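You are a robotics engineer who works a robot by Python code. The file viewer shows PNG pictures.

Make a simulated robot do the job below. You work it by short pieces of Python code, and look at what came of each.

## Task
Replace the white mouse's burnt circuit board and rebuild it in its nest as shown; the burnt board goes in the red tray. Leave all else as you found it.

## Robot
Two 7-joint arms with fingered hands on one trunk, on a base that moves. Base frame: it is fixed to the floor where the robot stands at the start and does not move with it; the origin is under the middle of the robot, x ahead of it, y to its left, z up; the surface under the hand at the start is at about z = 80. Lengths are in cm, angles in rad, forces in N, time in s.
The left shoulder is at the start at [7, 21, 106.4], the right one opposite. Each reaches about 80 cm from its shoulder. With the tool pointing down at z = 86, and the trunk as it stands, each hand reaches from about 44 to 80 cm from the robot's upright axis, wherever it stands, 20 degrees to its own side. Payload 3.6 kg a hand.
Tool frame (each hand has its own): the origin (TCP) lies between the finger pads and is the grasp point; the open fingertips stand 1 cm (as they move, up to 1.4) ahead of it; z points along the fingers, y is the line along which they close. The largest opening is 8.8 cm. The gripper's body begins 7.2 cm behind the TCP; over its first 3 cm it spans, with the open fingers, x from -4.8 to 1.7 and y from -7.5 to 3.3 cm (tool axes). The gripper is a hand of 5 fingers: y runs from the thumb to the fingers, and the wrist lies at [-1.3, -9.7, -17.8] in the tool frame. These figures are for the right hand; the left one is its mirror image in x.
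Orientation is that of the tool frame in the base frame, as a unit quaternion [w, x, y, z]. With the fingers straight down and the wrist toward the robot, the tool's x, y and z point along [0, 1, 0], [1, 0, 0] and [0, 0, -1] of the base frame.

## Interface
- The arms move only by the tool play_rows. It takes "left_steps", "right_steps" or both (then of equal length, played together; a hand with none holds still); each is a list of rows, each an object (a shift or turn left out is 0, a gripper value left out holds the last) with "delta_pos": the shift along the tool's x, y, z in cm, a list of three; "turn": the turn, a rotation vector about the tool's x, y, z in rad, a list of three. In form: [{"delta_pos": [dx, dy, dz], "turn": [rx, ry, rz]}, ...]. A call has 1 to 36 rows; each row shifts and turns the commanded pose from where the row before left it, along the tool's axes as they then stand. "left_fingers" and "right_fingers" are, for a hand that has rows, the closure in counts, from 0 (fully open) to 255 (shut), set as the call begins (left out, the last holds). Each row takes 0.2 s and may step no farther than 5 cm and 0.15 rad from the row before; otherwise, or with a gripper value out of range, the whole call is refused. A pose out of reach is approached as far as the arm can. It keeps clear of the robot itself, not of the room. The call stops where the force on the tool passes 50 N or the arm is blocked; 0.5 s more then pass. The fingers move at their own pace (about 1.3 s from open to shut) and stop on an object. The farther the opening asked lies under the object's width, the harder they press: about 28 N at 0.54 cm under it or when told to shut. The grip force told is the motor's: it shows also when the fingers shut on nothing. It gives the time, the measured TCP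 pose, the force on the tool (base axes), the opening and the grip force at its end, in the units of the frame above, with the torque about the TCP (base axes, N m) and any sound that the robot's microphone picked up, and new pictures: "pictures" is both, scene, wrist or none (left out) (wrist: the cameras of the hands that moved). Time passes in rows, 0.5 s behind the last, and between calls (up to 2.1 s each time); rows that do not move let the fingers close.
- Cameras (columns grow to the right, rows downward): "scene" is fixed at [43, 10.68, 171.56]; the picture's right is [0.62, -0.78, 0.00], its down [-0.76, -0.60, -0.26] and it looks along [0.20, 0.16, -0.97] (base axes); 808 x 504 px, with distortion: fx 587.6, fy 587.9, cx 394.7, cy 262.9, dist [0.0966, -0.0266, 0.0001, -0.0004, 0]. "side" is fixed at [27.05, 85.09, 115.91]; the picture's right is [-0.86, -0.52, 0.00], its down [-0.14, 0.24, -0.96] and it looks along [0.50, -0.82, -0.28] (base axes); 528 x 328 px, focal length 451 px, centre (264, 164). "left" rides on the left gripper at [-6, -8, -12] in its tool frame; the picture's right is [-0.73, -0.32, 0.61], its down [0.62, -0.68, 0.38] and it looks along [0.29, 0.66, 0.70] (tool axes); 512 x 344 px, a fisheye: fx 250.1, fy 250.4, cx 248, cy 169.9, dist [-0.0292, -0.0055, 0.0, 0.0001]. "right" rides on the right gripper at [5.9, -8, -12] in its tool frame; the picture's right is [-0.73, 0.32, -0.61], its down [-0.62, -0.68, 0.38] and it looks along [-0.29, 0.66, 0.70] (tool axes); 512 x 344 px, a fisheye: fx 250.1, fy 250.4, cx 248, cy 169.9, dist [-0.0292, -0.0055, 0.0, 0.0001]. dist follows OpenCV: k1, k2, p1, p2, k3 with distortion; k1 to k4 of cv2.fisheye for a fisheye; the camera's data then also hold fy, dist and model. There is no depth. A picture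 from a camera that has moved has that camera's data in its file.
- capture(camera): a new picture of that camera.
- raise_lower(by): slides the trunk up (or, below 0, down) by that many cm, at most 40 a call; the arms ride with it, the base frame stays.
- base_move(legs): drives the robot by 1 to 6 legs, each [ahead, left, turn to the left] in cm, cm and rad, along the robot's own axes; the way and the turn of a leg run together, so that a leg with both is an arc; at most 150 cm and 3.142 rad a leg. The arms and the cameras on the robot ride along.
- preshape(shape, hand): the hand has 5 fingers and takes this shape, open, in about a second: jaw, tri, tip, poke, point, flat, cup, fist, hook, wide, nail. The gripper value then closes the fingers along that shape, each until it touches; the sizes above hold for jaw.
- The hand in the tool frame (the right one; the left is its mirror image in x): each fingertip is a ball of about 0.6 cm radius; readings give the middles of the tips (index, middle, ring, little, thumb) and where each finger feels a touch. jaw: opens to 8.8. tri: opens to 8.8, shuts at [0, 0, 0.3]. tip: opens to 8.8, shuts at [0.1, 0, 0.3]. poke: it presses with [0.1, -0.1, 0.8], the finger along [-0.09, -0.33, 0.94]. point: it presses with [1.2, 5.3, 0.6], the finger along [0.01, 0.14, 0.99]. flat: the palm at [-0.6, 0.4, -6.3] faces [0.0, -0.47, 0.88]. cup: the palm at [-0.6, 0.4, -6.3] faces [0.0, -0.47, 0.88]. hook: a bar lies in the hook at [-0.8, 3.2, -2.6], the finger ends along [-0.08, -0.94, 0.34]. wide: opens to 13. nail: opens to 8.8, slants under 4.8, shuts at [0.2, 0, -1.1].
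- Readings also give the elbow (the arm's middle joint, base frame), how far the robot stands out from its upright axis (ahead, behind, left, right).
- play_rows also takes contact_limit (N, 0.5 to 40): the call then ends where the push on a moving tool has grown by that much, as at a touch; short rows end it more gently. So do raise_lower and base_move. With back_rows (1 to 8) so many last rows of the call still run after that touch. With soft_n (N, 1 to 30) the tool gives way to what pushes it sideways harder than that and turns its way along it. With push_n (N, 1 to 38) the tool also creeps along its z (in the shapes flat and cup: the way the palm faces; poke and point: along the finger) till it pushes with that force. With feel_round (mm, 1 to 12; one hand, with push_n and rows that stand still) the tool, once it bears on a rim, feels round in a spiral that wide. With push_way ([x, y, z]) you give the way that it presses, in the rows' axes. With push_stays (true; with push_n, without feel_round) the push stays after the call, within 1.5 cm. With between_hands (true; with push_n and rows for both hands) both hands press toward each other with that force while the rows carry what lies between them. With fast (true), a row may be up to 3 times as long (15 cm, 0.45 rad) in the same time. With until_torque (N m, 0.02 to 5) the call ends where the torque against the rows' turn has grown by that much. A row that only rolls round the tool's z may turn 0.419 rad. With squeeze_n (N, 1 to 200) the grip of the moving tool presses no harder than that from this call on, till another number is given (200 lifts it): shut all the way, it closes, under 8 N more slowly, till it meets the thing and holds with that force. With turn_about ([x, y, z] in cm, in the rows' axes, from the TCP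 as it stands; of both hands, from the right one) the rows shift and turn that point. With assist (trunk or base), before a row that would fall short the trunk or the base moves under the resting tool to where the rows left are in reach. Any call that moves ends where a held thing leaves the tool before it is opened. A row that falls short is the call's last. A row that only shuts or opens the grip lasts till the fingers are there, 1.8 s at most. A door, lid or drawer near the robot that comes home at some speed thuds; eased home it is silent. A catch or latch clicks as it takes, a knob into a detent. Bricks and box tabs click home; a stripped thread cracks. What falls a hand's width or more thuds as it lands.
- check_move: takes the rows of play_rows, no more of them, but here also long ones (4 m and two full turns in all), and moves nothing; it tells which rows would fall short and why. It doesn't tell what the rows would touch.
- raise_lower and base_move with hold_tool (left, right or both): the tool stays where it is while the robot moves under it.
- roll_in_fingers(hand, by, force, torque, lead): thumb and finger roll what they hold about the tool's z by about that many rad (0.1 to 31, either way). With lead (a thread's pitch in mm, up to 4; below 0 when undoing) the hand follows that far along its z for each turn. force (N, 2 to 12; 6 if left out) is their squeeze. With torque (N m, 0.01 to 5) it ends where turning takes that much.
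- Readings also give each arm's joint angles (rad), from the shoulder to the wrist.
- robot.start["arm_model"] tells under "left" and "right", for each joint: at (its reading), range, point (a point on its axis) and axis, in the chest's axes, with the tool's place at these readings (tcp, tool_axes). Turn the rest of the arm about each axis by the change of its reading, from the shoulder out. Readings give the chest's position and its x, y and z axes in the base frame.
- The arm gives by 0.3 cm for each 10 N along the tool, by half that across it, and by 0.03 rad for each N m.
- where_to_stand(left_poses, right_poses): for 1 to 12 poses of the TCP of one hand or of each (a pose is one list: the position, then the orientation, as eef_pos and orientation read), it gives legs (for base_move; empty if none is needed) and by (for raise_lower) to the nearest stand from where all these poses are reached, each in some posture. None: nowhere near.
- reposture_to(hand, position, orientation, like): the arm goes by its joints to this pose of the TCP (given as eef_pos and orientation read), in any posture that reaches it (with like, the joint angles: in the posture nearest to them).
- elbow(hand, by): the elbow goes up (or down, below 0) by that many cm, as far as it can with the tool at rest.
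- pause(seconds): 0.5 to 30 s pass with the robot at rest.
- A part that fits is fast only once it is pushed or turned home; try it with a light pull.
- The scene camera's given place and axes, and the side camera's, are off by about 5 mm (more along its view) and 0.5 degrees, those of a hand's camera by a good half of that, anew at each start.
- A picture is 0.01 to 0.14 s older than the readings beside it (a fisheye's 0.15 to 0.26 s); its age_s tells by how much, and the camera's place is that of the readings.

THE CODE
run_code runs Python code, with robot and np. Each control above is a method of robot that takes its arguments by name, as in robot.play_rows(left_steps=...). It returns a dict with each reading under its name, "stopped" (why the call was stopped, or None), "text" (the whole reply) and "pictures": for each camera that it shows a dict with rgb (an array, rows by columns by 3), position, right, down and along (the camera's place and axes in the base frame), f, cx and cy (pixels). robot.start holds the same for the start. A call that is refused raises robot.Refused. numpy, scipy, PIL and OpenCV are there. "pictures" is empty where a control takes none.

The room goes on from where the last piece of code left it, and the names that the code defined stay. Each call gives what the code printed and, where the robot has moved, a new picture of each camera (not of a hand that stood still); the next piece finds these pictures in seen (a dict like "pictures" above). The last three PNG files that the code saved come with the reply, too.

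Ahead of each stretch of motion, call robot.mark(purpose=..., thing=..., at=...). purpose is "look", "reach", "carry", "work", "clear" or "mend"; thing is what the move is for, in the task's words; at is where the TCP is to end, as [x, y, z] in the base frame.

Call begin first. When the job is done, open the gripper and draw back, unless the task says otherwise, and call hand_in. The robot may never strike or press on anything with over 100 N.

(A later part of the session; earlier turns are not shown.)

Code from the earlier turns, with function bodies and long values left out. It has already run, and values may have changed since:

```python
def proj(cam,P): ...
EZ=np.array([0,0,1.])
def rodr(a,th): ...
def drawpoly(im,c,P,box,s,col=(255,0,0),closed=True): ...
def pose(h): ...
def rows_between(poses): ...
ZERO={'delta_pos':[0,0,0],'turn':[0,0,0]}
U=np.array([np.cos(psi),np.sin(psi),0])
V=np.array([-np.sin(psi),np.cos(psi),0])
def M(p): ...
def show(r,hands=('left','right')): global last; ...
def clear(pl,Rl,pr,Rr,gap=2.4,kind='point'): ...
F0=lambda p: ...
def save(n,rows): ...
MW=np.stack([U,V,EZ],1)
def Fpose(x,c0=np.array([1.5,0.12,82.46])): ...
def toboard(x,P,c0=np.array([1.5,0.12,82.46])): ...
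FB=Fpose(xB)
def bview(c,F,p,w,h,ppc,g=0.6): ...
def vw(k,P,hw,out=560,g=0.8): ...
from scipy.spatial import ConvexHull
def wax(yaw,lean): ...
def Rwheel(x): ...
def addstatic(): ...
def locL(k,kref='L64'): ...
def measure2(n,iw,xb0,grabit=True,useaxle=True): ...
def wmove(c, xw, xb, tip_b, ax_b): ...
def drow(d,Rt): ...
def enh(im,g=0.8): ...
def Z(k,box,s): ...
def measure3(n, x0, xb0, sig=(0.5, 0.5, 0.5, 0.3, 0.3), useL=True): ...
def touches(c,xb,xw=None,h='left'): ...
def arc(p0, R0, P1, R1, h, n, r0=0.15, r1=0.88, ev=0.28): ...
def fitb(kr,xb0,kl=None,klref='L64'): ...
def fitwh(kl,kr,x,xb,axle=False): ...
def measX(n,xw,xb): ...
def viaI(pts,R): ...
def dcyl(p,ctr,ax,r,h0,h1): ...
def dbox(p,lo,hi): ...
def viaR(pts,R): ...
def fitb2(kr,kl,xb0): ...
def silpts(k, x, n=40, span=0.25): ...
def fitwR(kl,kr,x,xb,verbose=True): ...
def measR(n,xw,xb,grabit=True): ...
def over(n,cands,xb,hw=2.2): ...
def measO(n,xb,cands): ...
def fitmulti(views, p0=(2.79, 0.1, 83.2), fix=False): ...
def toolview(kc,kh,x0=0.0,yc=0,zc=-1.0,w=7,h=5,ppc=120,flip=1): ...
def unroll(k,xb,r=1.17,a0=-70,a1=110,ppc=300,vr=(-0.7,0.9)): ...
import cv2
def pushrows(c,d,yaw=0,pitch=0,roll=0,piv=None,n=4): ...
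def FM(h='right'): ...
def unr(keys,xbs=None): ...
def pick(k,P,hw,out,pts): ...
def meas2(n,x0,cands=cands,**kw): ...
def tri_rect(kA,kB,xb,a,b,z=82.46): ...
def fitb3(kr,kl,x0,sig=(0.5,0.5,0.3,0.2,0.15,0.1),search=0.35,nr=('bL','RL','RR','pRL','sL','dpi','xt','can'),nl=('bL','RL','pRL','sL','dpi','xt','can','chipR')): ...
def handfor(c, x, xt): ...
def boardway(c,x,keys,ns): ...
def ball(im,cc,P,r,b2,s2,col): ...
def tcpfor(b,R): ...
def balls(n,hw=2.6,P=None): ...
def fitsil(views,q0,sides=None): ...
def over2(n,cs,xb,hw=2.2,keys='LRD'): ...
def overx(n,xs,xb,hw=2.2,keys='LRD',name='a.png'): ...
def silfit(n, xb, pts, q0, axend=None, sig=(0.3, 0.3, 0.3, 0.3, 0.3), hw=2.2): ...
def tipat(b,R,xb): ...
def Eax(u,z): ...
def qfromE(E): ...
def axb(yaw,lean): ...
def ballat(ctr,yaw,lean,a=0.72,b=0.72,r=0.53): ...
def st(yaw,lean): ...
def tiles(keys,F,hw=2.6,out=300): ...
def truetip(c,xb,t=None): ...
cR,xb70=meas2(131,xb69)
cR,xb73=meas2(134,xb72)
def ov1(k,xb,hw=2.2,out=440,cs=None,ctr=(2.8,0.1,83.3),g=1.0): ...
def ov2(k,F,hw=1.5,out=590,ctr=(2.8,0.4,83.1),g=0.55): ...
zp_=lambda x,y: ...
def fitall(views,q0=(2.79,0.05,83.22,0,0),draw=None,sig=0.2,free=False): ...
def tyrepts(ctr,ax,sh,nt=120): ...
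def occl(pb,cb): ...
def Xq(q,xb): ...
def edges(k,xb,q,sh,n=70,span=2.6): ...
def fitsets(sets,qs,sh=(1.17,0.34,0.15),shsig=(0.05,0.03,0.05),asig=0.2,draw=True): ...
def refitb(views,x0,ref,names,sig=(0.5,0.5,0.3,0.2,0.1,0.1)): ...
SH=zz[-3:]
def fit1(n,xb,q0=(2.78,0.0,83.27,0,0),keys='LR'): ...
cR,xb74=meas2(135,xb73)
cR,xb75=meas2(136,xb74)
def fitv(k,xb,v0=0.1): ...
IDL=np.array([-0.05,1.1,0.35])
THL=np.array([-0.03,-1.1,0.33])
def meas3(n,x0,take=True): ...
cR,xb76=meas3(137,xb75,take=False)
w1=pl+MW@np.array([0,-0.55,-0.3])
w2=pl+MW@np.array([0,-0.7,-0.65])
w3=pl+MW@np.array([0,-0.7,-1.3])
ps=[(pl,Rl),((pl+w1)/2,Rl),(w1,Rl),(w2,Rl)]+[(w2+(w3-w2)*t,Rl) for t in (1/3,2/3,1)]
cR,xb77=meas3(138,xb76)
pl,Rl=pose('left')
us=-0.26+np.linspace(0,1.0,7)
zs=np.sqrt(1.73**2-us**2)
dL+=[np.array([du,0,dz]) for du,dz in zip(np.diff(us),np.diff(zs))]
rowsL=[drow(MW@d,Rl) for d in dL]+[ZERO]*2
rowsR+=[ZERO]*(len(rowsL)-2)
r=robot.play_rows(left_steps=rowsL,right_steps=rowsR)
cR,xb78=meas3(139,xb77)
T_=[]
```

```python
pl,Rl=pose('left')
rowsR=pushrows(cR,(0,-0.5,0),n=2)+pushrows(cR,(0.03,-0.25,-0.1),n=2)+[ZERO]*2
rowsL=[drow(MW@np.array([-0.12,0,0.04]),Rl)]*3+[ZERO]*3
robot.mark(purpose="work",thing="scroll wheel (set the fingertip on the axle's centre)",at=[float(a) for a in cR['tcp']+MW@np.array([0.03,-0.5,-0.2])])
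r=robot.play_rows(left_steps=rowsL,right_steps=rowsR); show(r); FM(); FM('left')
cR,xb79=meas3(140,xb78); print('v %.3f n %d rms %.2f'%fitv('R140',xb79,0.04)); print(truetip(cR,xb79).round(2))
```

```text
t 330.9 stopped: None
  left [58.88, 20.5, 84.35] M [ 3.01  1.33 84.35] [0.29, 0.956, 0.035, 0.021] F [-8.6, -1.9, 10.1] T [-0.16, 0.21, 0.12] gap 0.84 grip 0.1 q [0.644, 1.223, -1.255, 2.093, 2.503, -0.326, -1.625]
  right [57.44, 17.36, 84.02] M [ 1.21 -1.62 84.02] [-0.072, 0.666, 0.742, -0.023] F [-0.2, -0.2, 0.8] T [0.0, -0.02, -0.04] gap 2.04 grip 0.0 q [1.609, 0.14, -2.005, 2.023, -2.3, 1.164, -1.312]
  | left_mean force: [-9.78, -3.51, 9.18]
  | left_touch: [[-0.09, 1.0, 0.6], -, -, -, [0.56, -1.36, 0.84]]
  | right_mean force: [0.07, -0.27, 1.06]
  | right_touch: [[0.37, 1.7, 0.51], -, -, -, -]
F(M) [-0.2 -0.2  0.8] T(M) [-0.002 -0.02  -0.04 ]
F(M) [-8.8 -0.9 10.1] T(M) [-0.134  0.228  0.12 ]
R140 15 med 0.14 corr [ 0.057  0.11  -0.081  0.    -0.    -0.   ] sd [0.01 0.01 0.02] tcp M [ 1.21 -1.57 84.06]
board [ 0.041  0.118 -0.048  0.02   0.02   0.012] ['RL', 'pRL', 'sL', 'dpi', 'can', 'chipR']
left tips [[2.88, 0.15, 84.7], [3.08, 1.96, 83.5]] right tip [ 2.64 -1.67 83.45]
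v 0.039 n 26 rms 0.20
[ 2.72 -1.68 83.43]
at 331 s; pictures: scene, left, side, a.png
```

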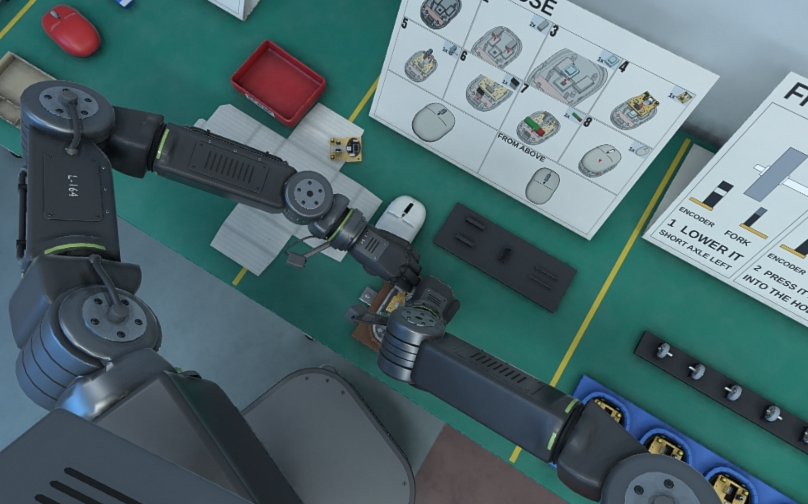

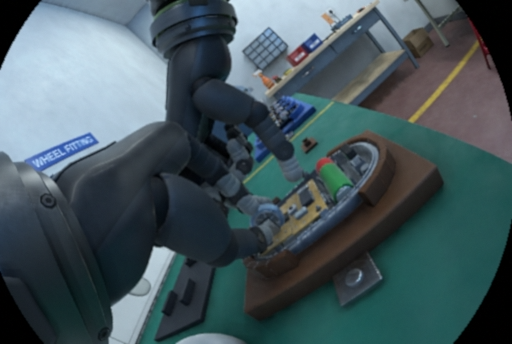

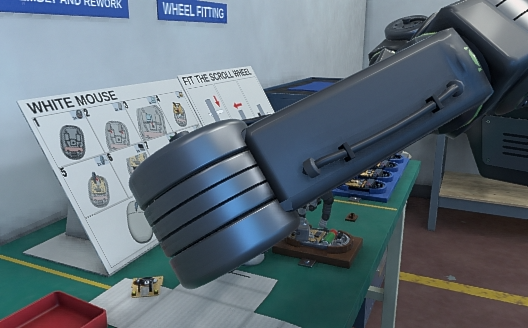

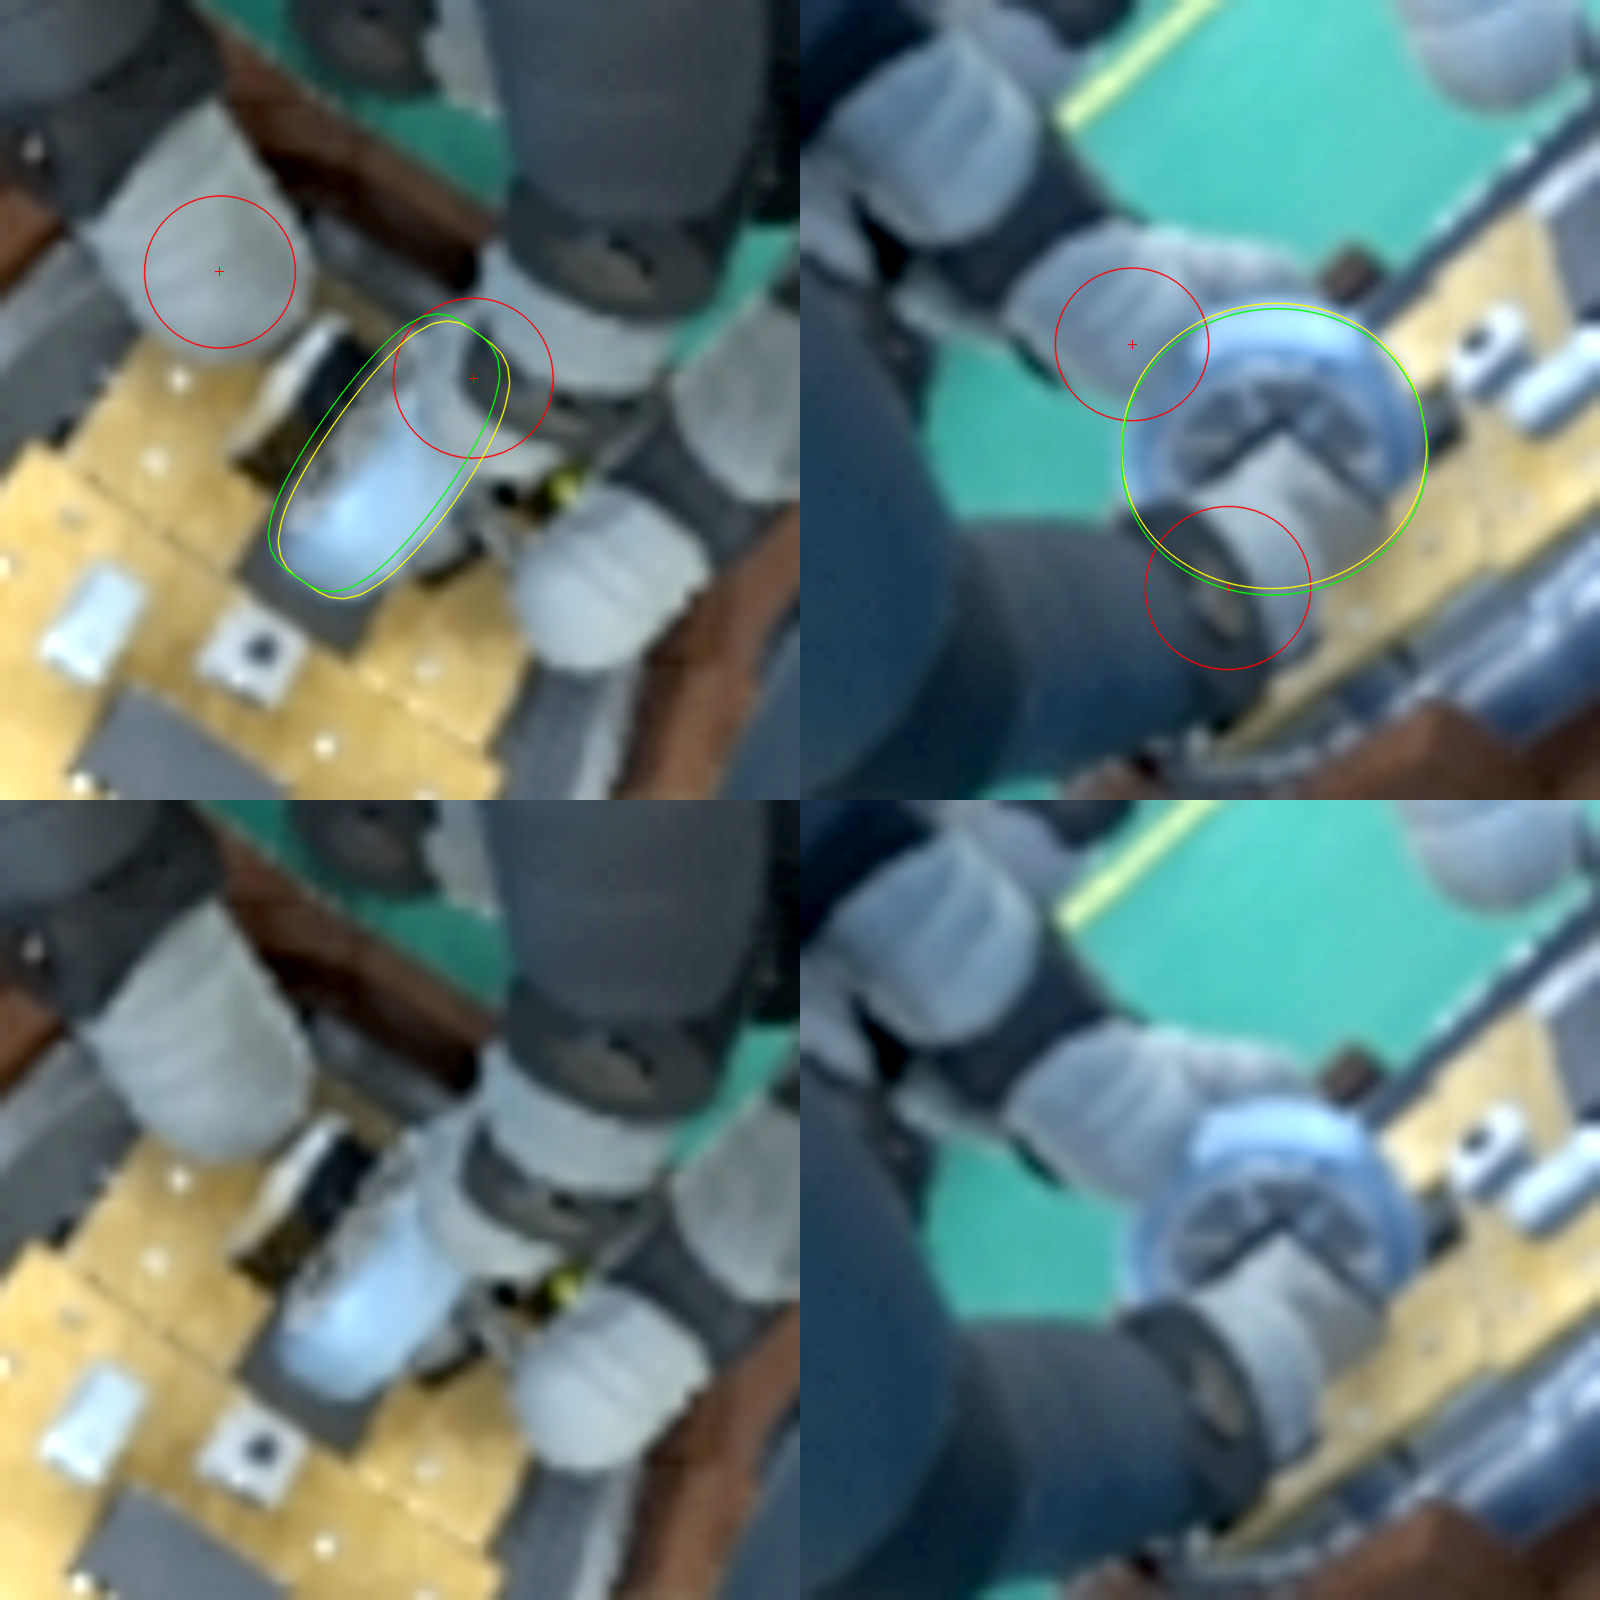

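```python
pl,Rl=pose('left'); cLx={'tcp':pl,'Rt':Rl}; pivL=pl+Rl@IDL
rowsL=pushrows(cLx,(-0.15,0,0.0),yaw=0.2,roll=0.05,piv=pivL,n=5)+[ZERO]*2
rowsR=pushrows(cR,(0.0,0.95,-0.08),n=5)+[ZERO]*2
Q=rodr(EZ,0.2)@rodr(U,0.05); p1=pivL+Q@(pl-pivL)-0.15*U
print(clear(p1,Q@Rl,cR['tcp']+0.3*V,cR['Rt'],gap=1.0,kind='tip'),'thumb',M(p1+Q@Rl@THL).round(2),M(pl+Rl@THL).round(2))
robot.mark(purpose="work",thing="scroll wheel (press it left into the hole)",at=[float(a) for a in cR['tcp']+0.3*V])
r=robot.play_rows(left_steps=rowsL,right_steps=rowsR); show(r); FM(); FM('left')
cR,xb80=meas3(141,xb79); print('v %.3f n %d rms %.2f'%fitv('R141',xb80,0.04)); print(truetip(cR,xb80).round(2))
```

```text
{'all': (np.float64(0.4), np.int64(10), 10), 'cam': (np.float64(7.8), np.int64(4), 4), 'body': (np.float64(1.0), np.int64(1), 1)} thumb [ 2.5   2.1  83.56] [ 3.03  2.06 83.46]
t 333.0 stopped: None
  left [58.82, 20.37, 84.46] M [ 2.94  1.21 84.46] [0.26, 0.955, 0.129, 0.052] F [0.9, -1.6, 11.0] T [-0.14, -0.02, -0.01] gap 1.07 grip 0.0 q [0.918, 1.274, -1.62, 2.231, 2.351, 0.024, -1.401]
  right [57.22, 17.63, 83.98] M [ 1.02 -1.32 83.98] [-0.068, 0.67, 0.739, -0.023] F [-2.1, -17.8, 5.1] T [-0.1, -0.05, -0.28] gap 2.09 grip 0.0 q [1.606, 0.115, -2.0, 2.018, -2.297, 1.19, -1.293]
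  | left_mean force: [-0.1, -0.51, 11.8]
  | left_touch: [[-0.09, 0.91, 0.65], -, -, -, -]
  | right_mean force: [-1.74, -17.4, 5.21]
  | right_touch: [[0.19, 1.71, 0.53], -, -, -, -]
F(M) [ -4.2 -17.4   5.1] T(M) [-0.105 -0.038 -0.28 ]
F(M) [ 0.7 -1.7 11. ] T(M) [-0.141 -0.003 -0.01 ]
R141 15 med 0.12 corr [ 0.126  0.136 -0.102  0.001  0.002 -0.002] sd [0.01 0.01 0.02] tcp M [ 1.1  -1.26 84.  ]
board [ 0.016  0.128 -0.057  0.028  0.021  0.002] ['RL', 'pRL', 'sL', 'dpi', 'can', 'chipR']
left tips [[2.97, 0.1, 84.72], [3.45, 2.11, 83.7]] right tip [ 2.49 -1.47 83.54]
v 0.038 n 25 rms 0.26
[ 2.64 -1.4  83.37]
at 333 s; pictures: scene, left, side, a.png
```

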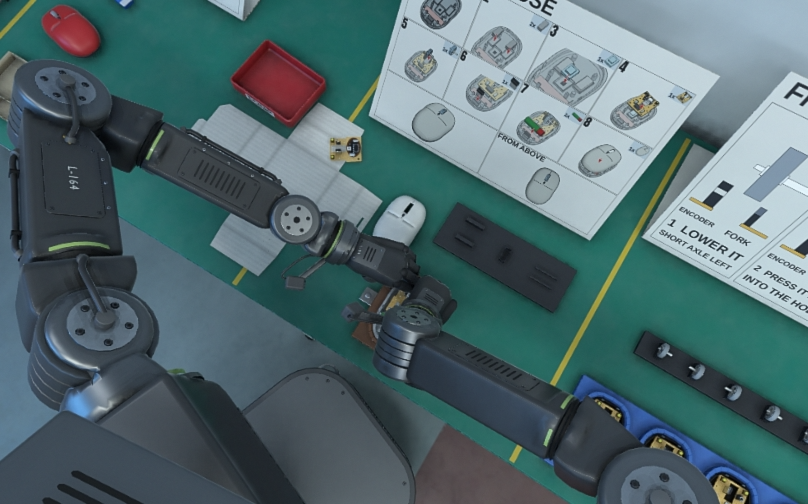

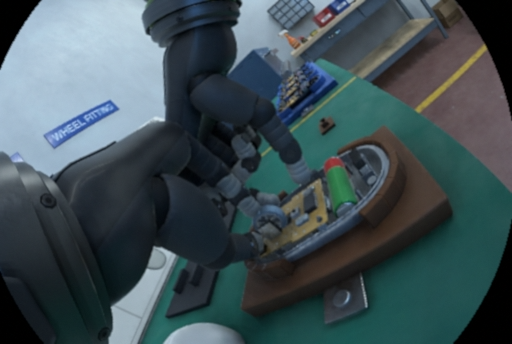

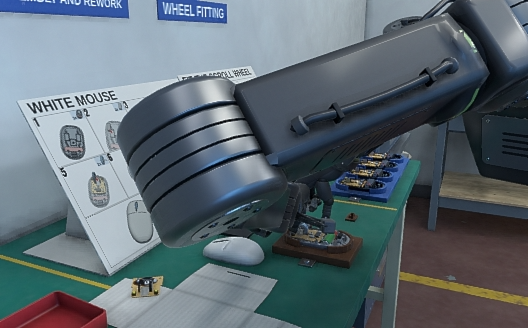

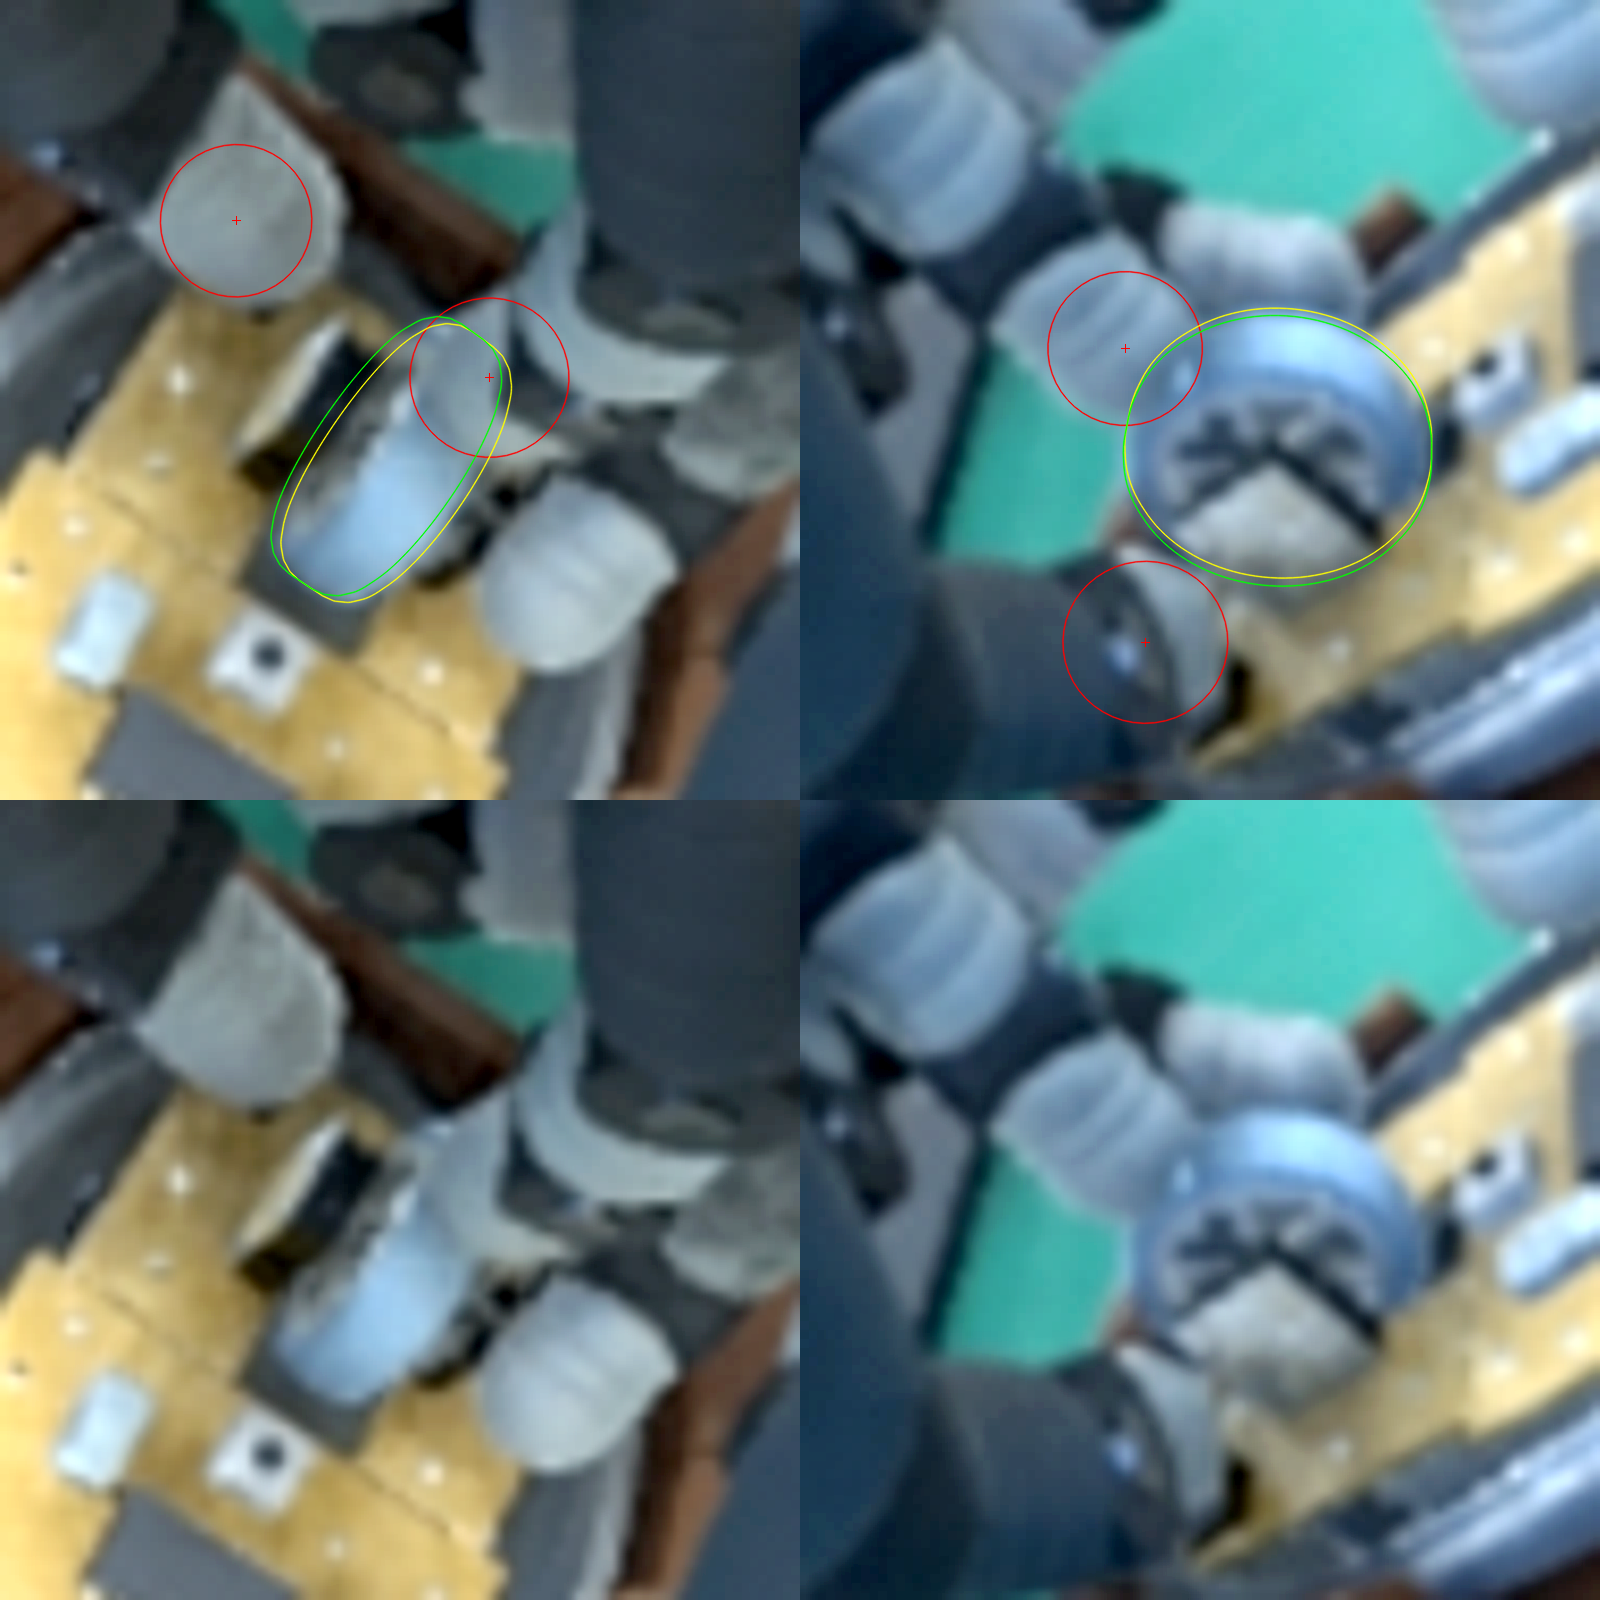

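```python
Pw=FB((2.8,0,83.2)); T_=[]
for k in ('L41','L42','L58','L59','L60','L61','L62','D41','D42','S41','S42','D58'):
    cc,b2,s2,im=vw(k,Pw,3.4,440,0.85); im=np.ascontiguousarray(enh(im,0.9))[:440,:440].copy(); cv2.putText(im,k,(5,20),0,0.7,(255,255,0),2); T_.append(im)
save('a.png',[T_[i:i+4] for i in range(0,12,4)])
```

```text
at 333 s; pictures: a.png
```

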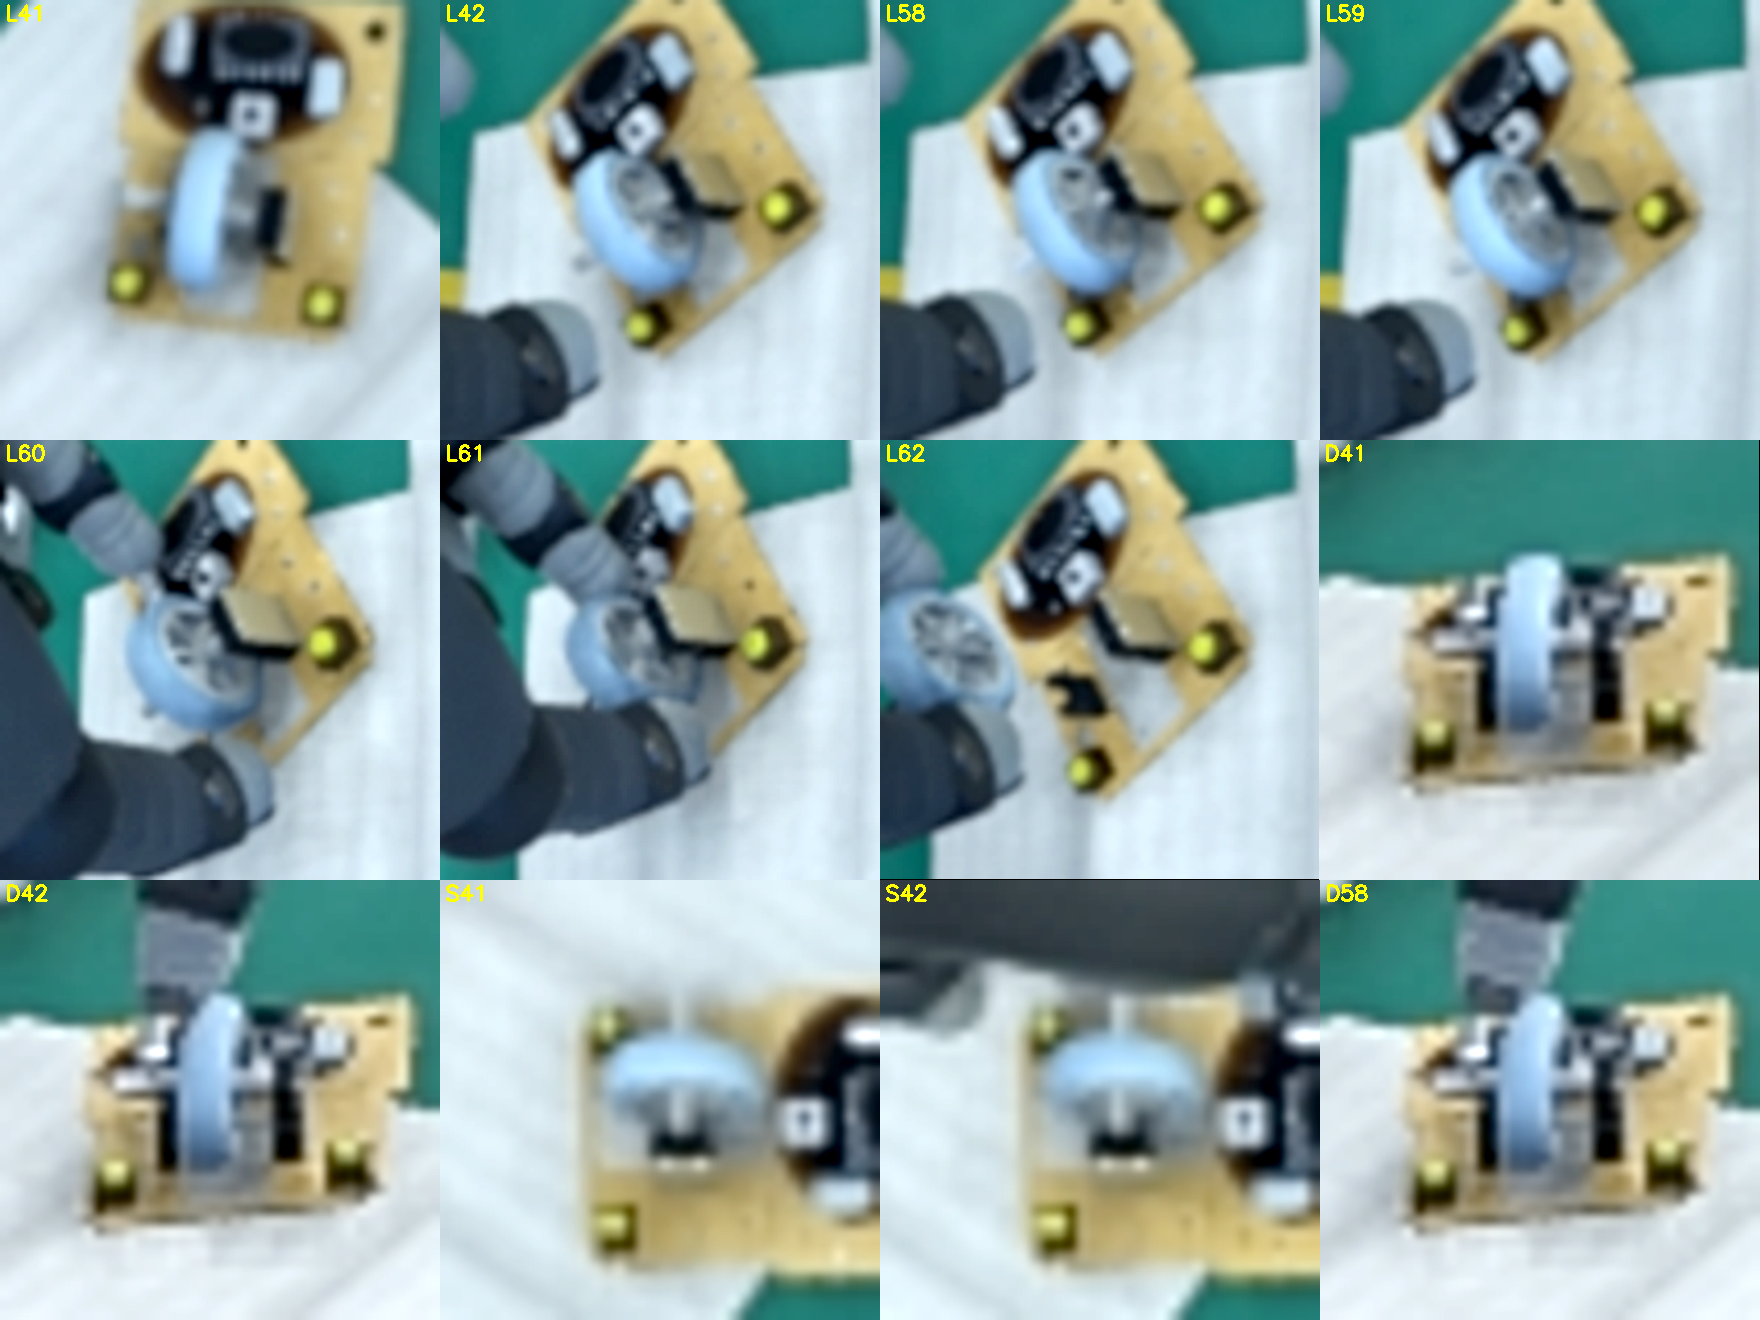

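```python
print('touch',truetip(cR,xb80,last['right_touch'][0]).round(2),last['right_fingertips'][0])
row=[]
for k,x_ in (('R131',xb70),('R135',xb74),('R140',xb79),('R141',xb80)):
    F=Fpose(x_); cc,b2,s2,im=vw(k,F((2.7,-1.1,83.4)),1.3,440,0.7); im=np.ascontiguousarray(enh(im,0.8))[:440,:440].copy(); raw=im.copy()
    for (u0,u1) in ((2.40,2.60),(2.94,3.14)): drawpoly(im,cc,[F(p) for p in ((u0,-0.66,83.47),(u1,-0.66,83.47),(u1,-0.9,83.47),(u0,-0.9,83.47))],b2,s2,(0,255,255))
    t=np.linspace(0,2*np.pi,24); drawpoly(im,cc,[F((2.775+0.145*np.cos(a),-1.28,83.27+0.145*np.sin(a))) for a in t],b2,s2,(0,255,0))
    for p,col in (((2.6,-1.65,83.5),(255,0,0)),): ball(im,cc,F(p),0.57,b2,s2,col)
    row.append(np.vstack([im,raw]))
save('a.png',[row])
```

```text
touch [ 2.74 -1.24 83.18] [-0.04, 1.43, 0.19]
at 333 s; pictures: a.png
```

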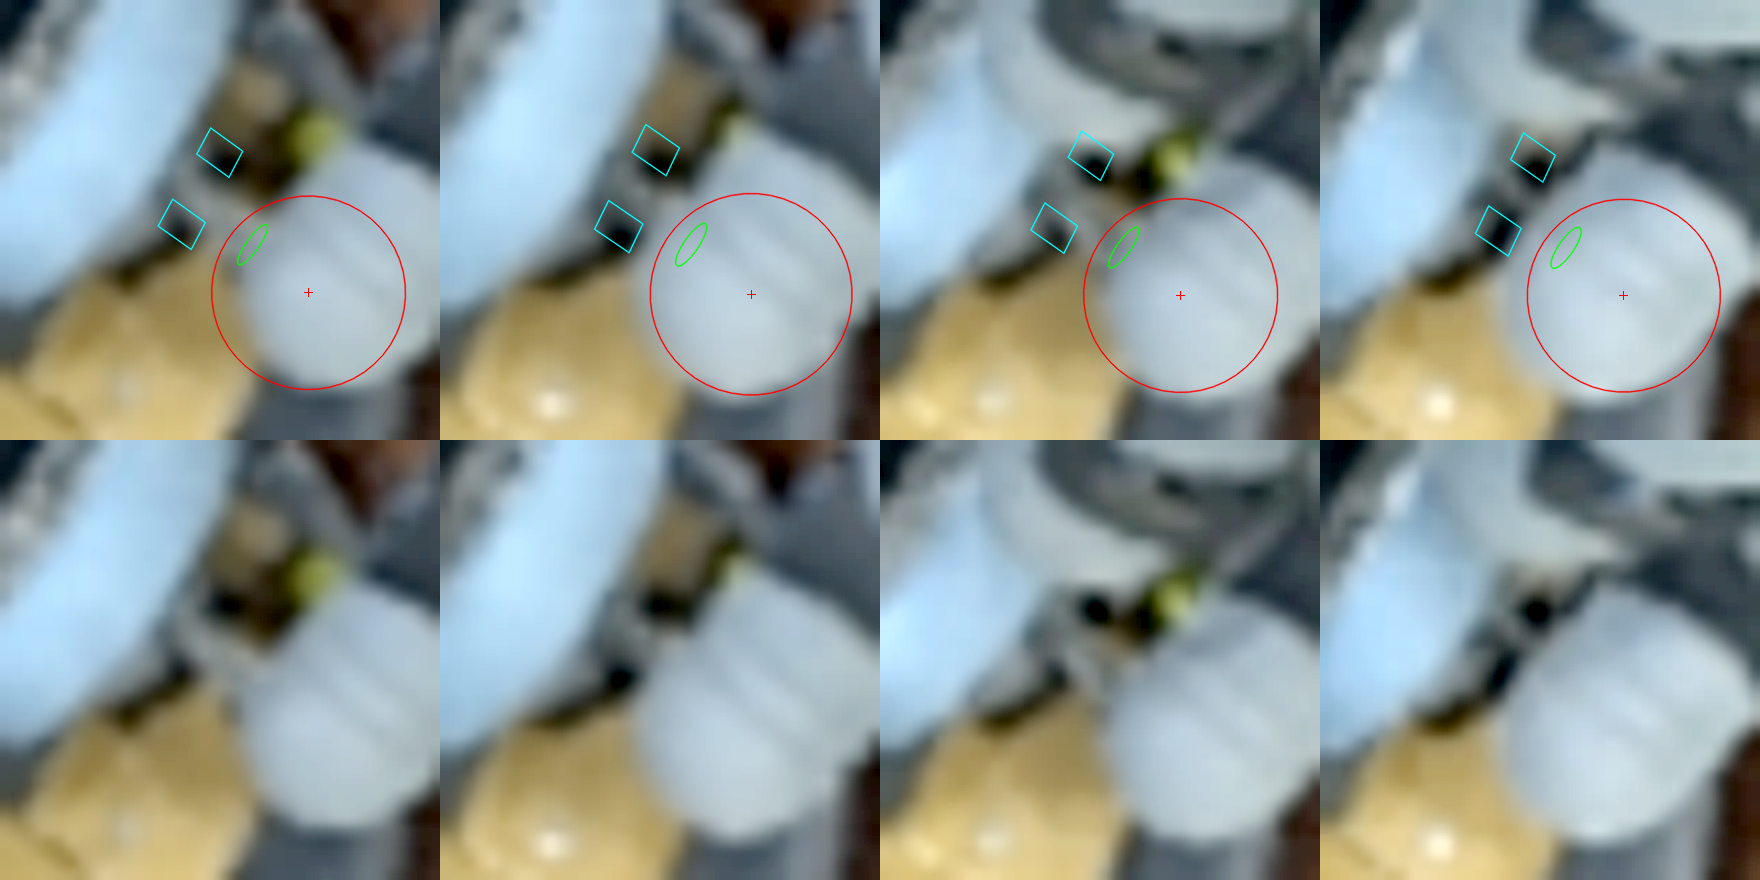

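```python
pl,Rl=pose('left')
dL=[np.array([-0.05,0.15,-0.03])]*3+[np.array([-0.15,0.03,-0.01])]*3
rowsL=[drow(MW@d,Rl) for d in dL]+[ZERO]*3
robot.mark(purpose="work",thing="scroll wheel (press it left into the hole)",at=[float(a) for a in pl+MW@np.sum(dL,0)])
r=robot.play_rows(left_steps=rowsL,right_steps=[ZERO]*len(rowsL)); show(r); FM(); FM('left')
cR,xb81=meas3(142,xb80); print('v %.3f n %d rms %.2f'%fitv('R142',xb81,0.04)); print(truetip(cR,xb81).round(2))
```

```text
t 335.4 stopped: None
  left [58.16, 20.56, 84.4] M [ 2.3   1.47 84.4 ] [0.261, 0.955, 0.13, 0.053] F [3.3, -2.6, 11.2] T [-0.14, -0.03, 0.02] gap 0.94 grip 0.0 q [0.867, 1.29, -1.581, 2.248, 2.332, 0.026, -1.401]
  right [57.14, 17.65, 83.99] M [ 0.94 -1.29 83.99] [-0.07, 0.67, 0.739, -0.023] F [-5.3, -17.5, 6.6] T [-0.11, -0.1, -0.28] gap 1.89 grip 0.1 q [1.606, 0.115, -2.0, 2.021, -2.297, 1.192, -1.292]
  | left_mean force: [2.96, -2.13, 10.73]
  | left_touch: [[0.11, 1.24, 0.73], -, -, -, -]
  | right_mean force: [-5.26, -17.63, 5.99]
  | right_touch: [[0.23, 1.81, 0.51], -, -, -, -]
F(M) [ -7.4 -16.7   6.6] T(M) [-0.121 -0.086 -0.28 ]
F(M) [ 3.  -3.  11.2] T(M) [-0.143 -0.013  0.02 ]
R142 13 med 0.13 corr [ 0.074  0.139 -0.044 -0.001 -0.    -0.001] sd [0.01 0.01 0.03] tcp M [ 0.97 -1.22 84.07]
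board [ 0.014  0.119 -0.041  0.024  0.026 -0.003] ['bL', 'RL', 'pRL', 'sL', 'dpi', 'can', 'chipR']
left tips [[2.47, 0.12, 84.71], [2.27, 2.2, 83.52]] right tip [ 2.47 -1.32 83.43]
v 0.076 n 24 rms 0.36
[ 2.53 -1.34 83.42]
at 335 s; pictures: scene, left, side, a.png
```

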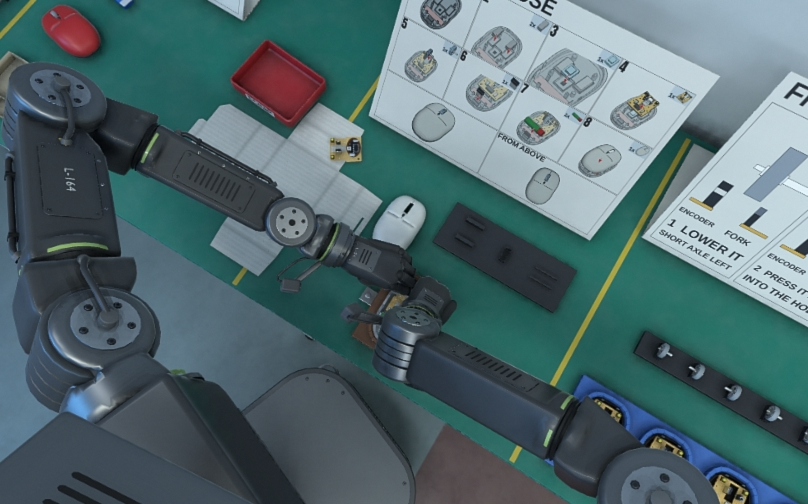

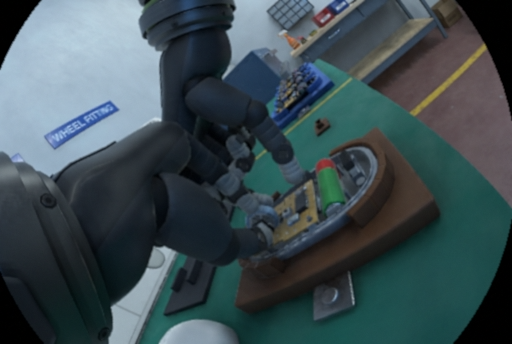

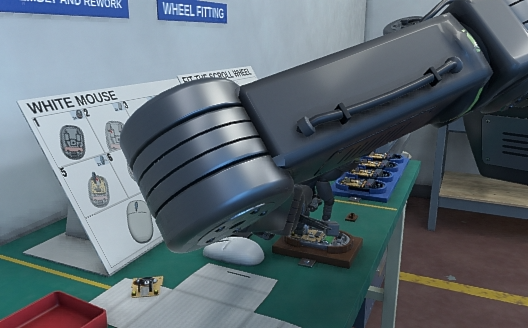

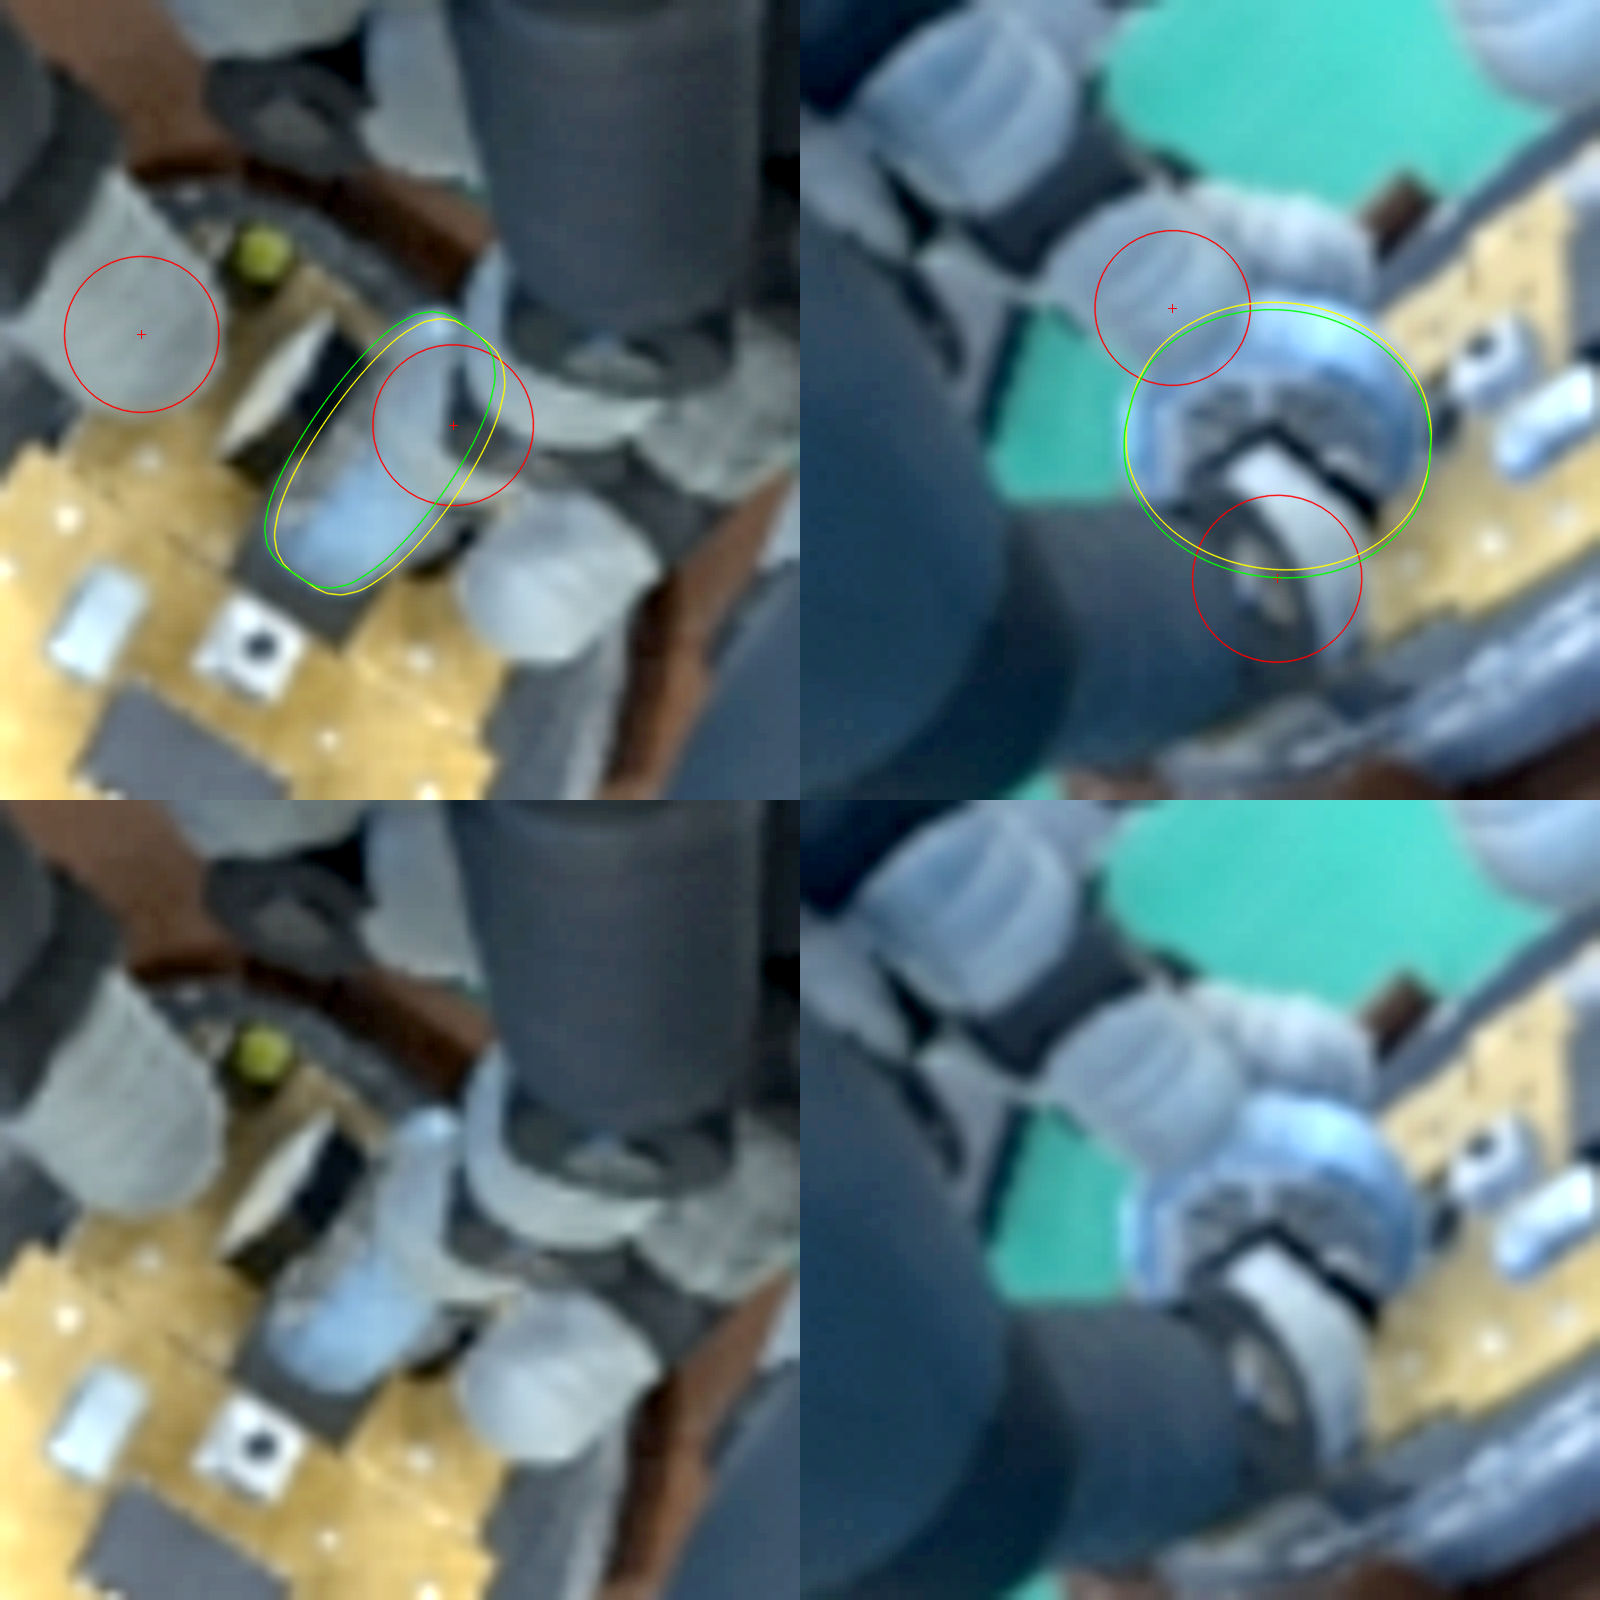

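```python
def cmpv(L,name='a.png',ctr=(2.4,0.0,83.1),hw=1.5):
    row=[]
    for k,x_ in L:
        F=Fpose(x_); cc,b2,s2,im=vw(k,F(ctr),hw,440,0.9); im=np.ascontiguousarray(enh(im,0.9))[:440,:440].copy(); raw=im.copy()
        for v,col in ((0.035,(255,255,0)),(0.13,(0,255,0))):
            P=tyrepts(*Xq((2.775,v,83.27,0,0),x_),SH); drawpoly(im,cc,P[ConvexHull(proj(cc,P)).vertices],b2,s2,col)
        for uv in edges(k,x_,np.array((2.775,0.07,83.27,0,0)),SH): cv2.circle(im,(int((uv[0]+.5-b2[0])*s2),int((uv[1]+.5-b2[1])*s2)),2,(255,0,0),-1)
        cv2.putText(im,k,(5,20),0,0.7,(255,255,0),2)
        rect=bview(cc,F,(2.3,0,82.46),2.93,2.93,150.2,0.8)[:440,:440]
        row.append(np.vstack([im,raw,rect]))
    save(name,[row])
cmpv([('R135',xb74),('R139',xb78),('R141',xb80),('R142',xb81)])
print('touch',truetip(cR,xb81,last['right_touch'][0]).round(2))
```

```text
touch [ 2.72 -1.14 83.24]
at 335 s; pictures: a.png
```

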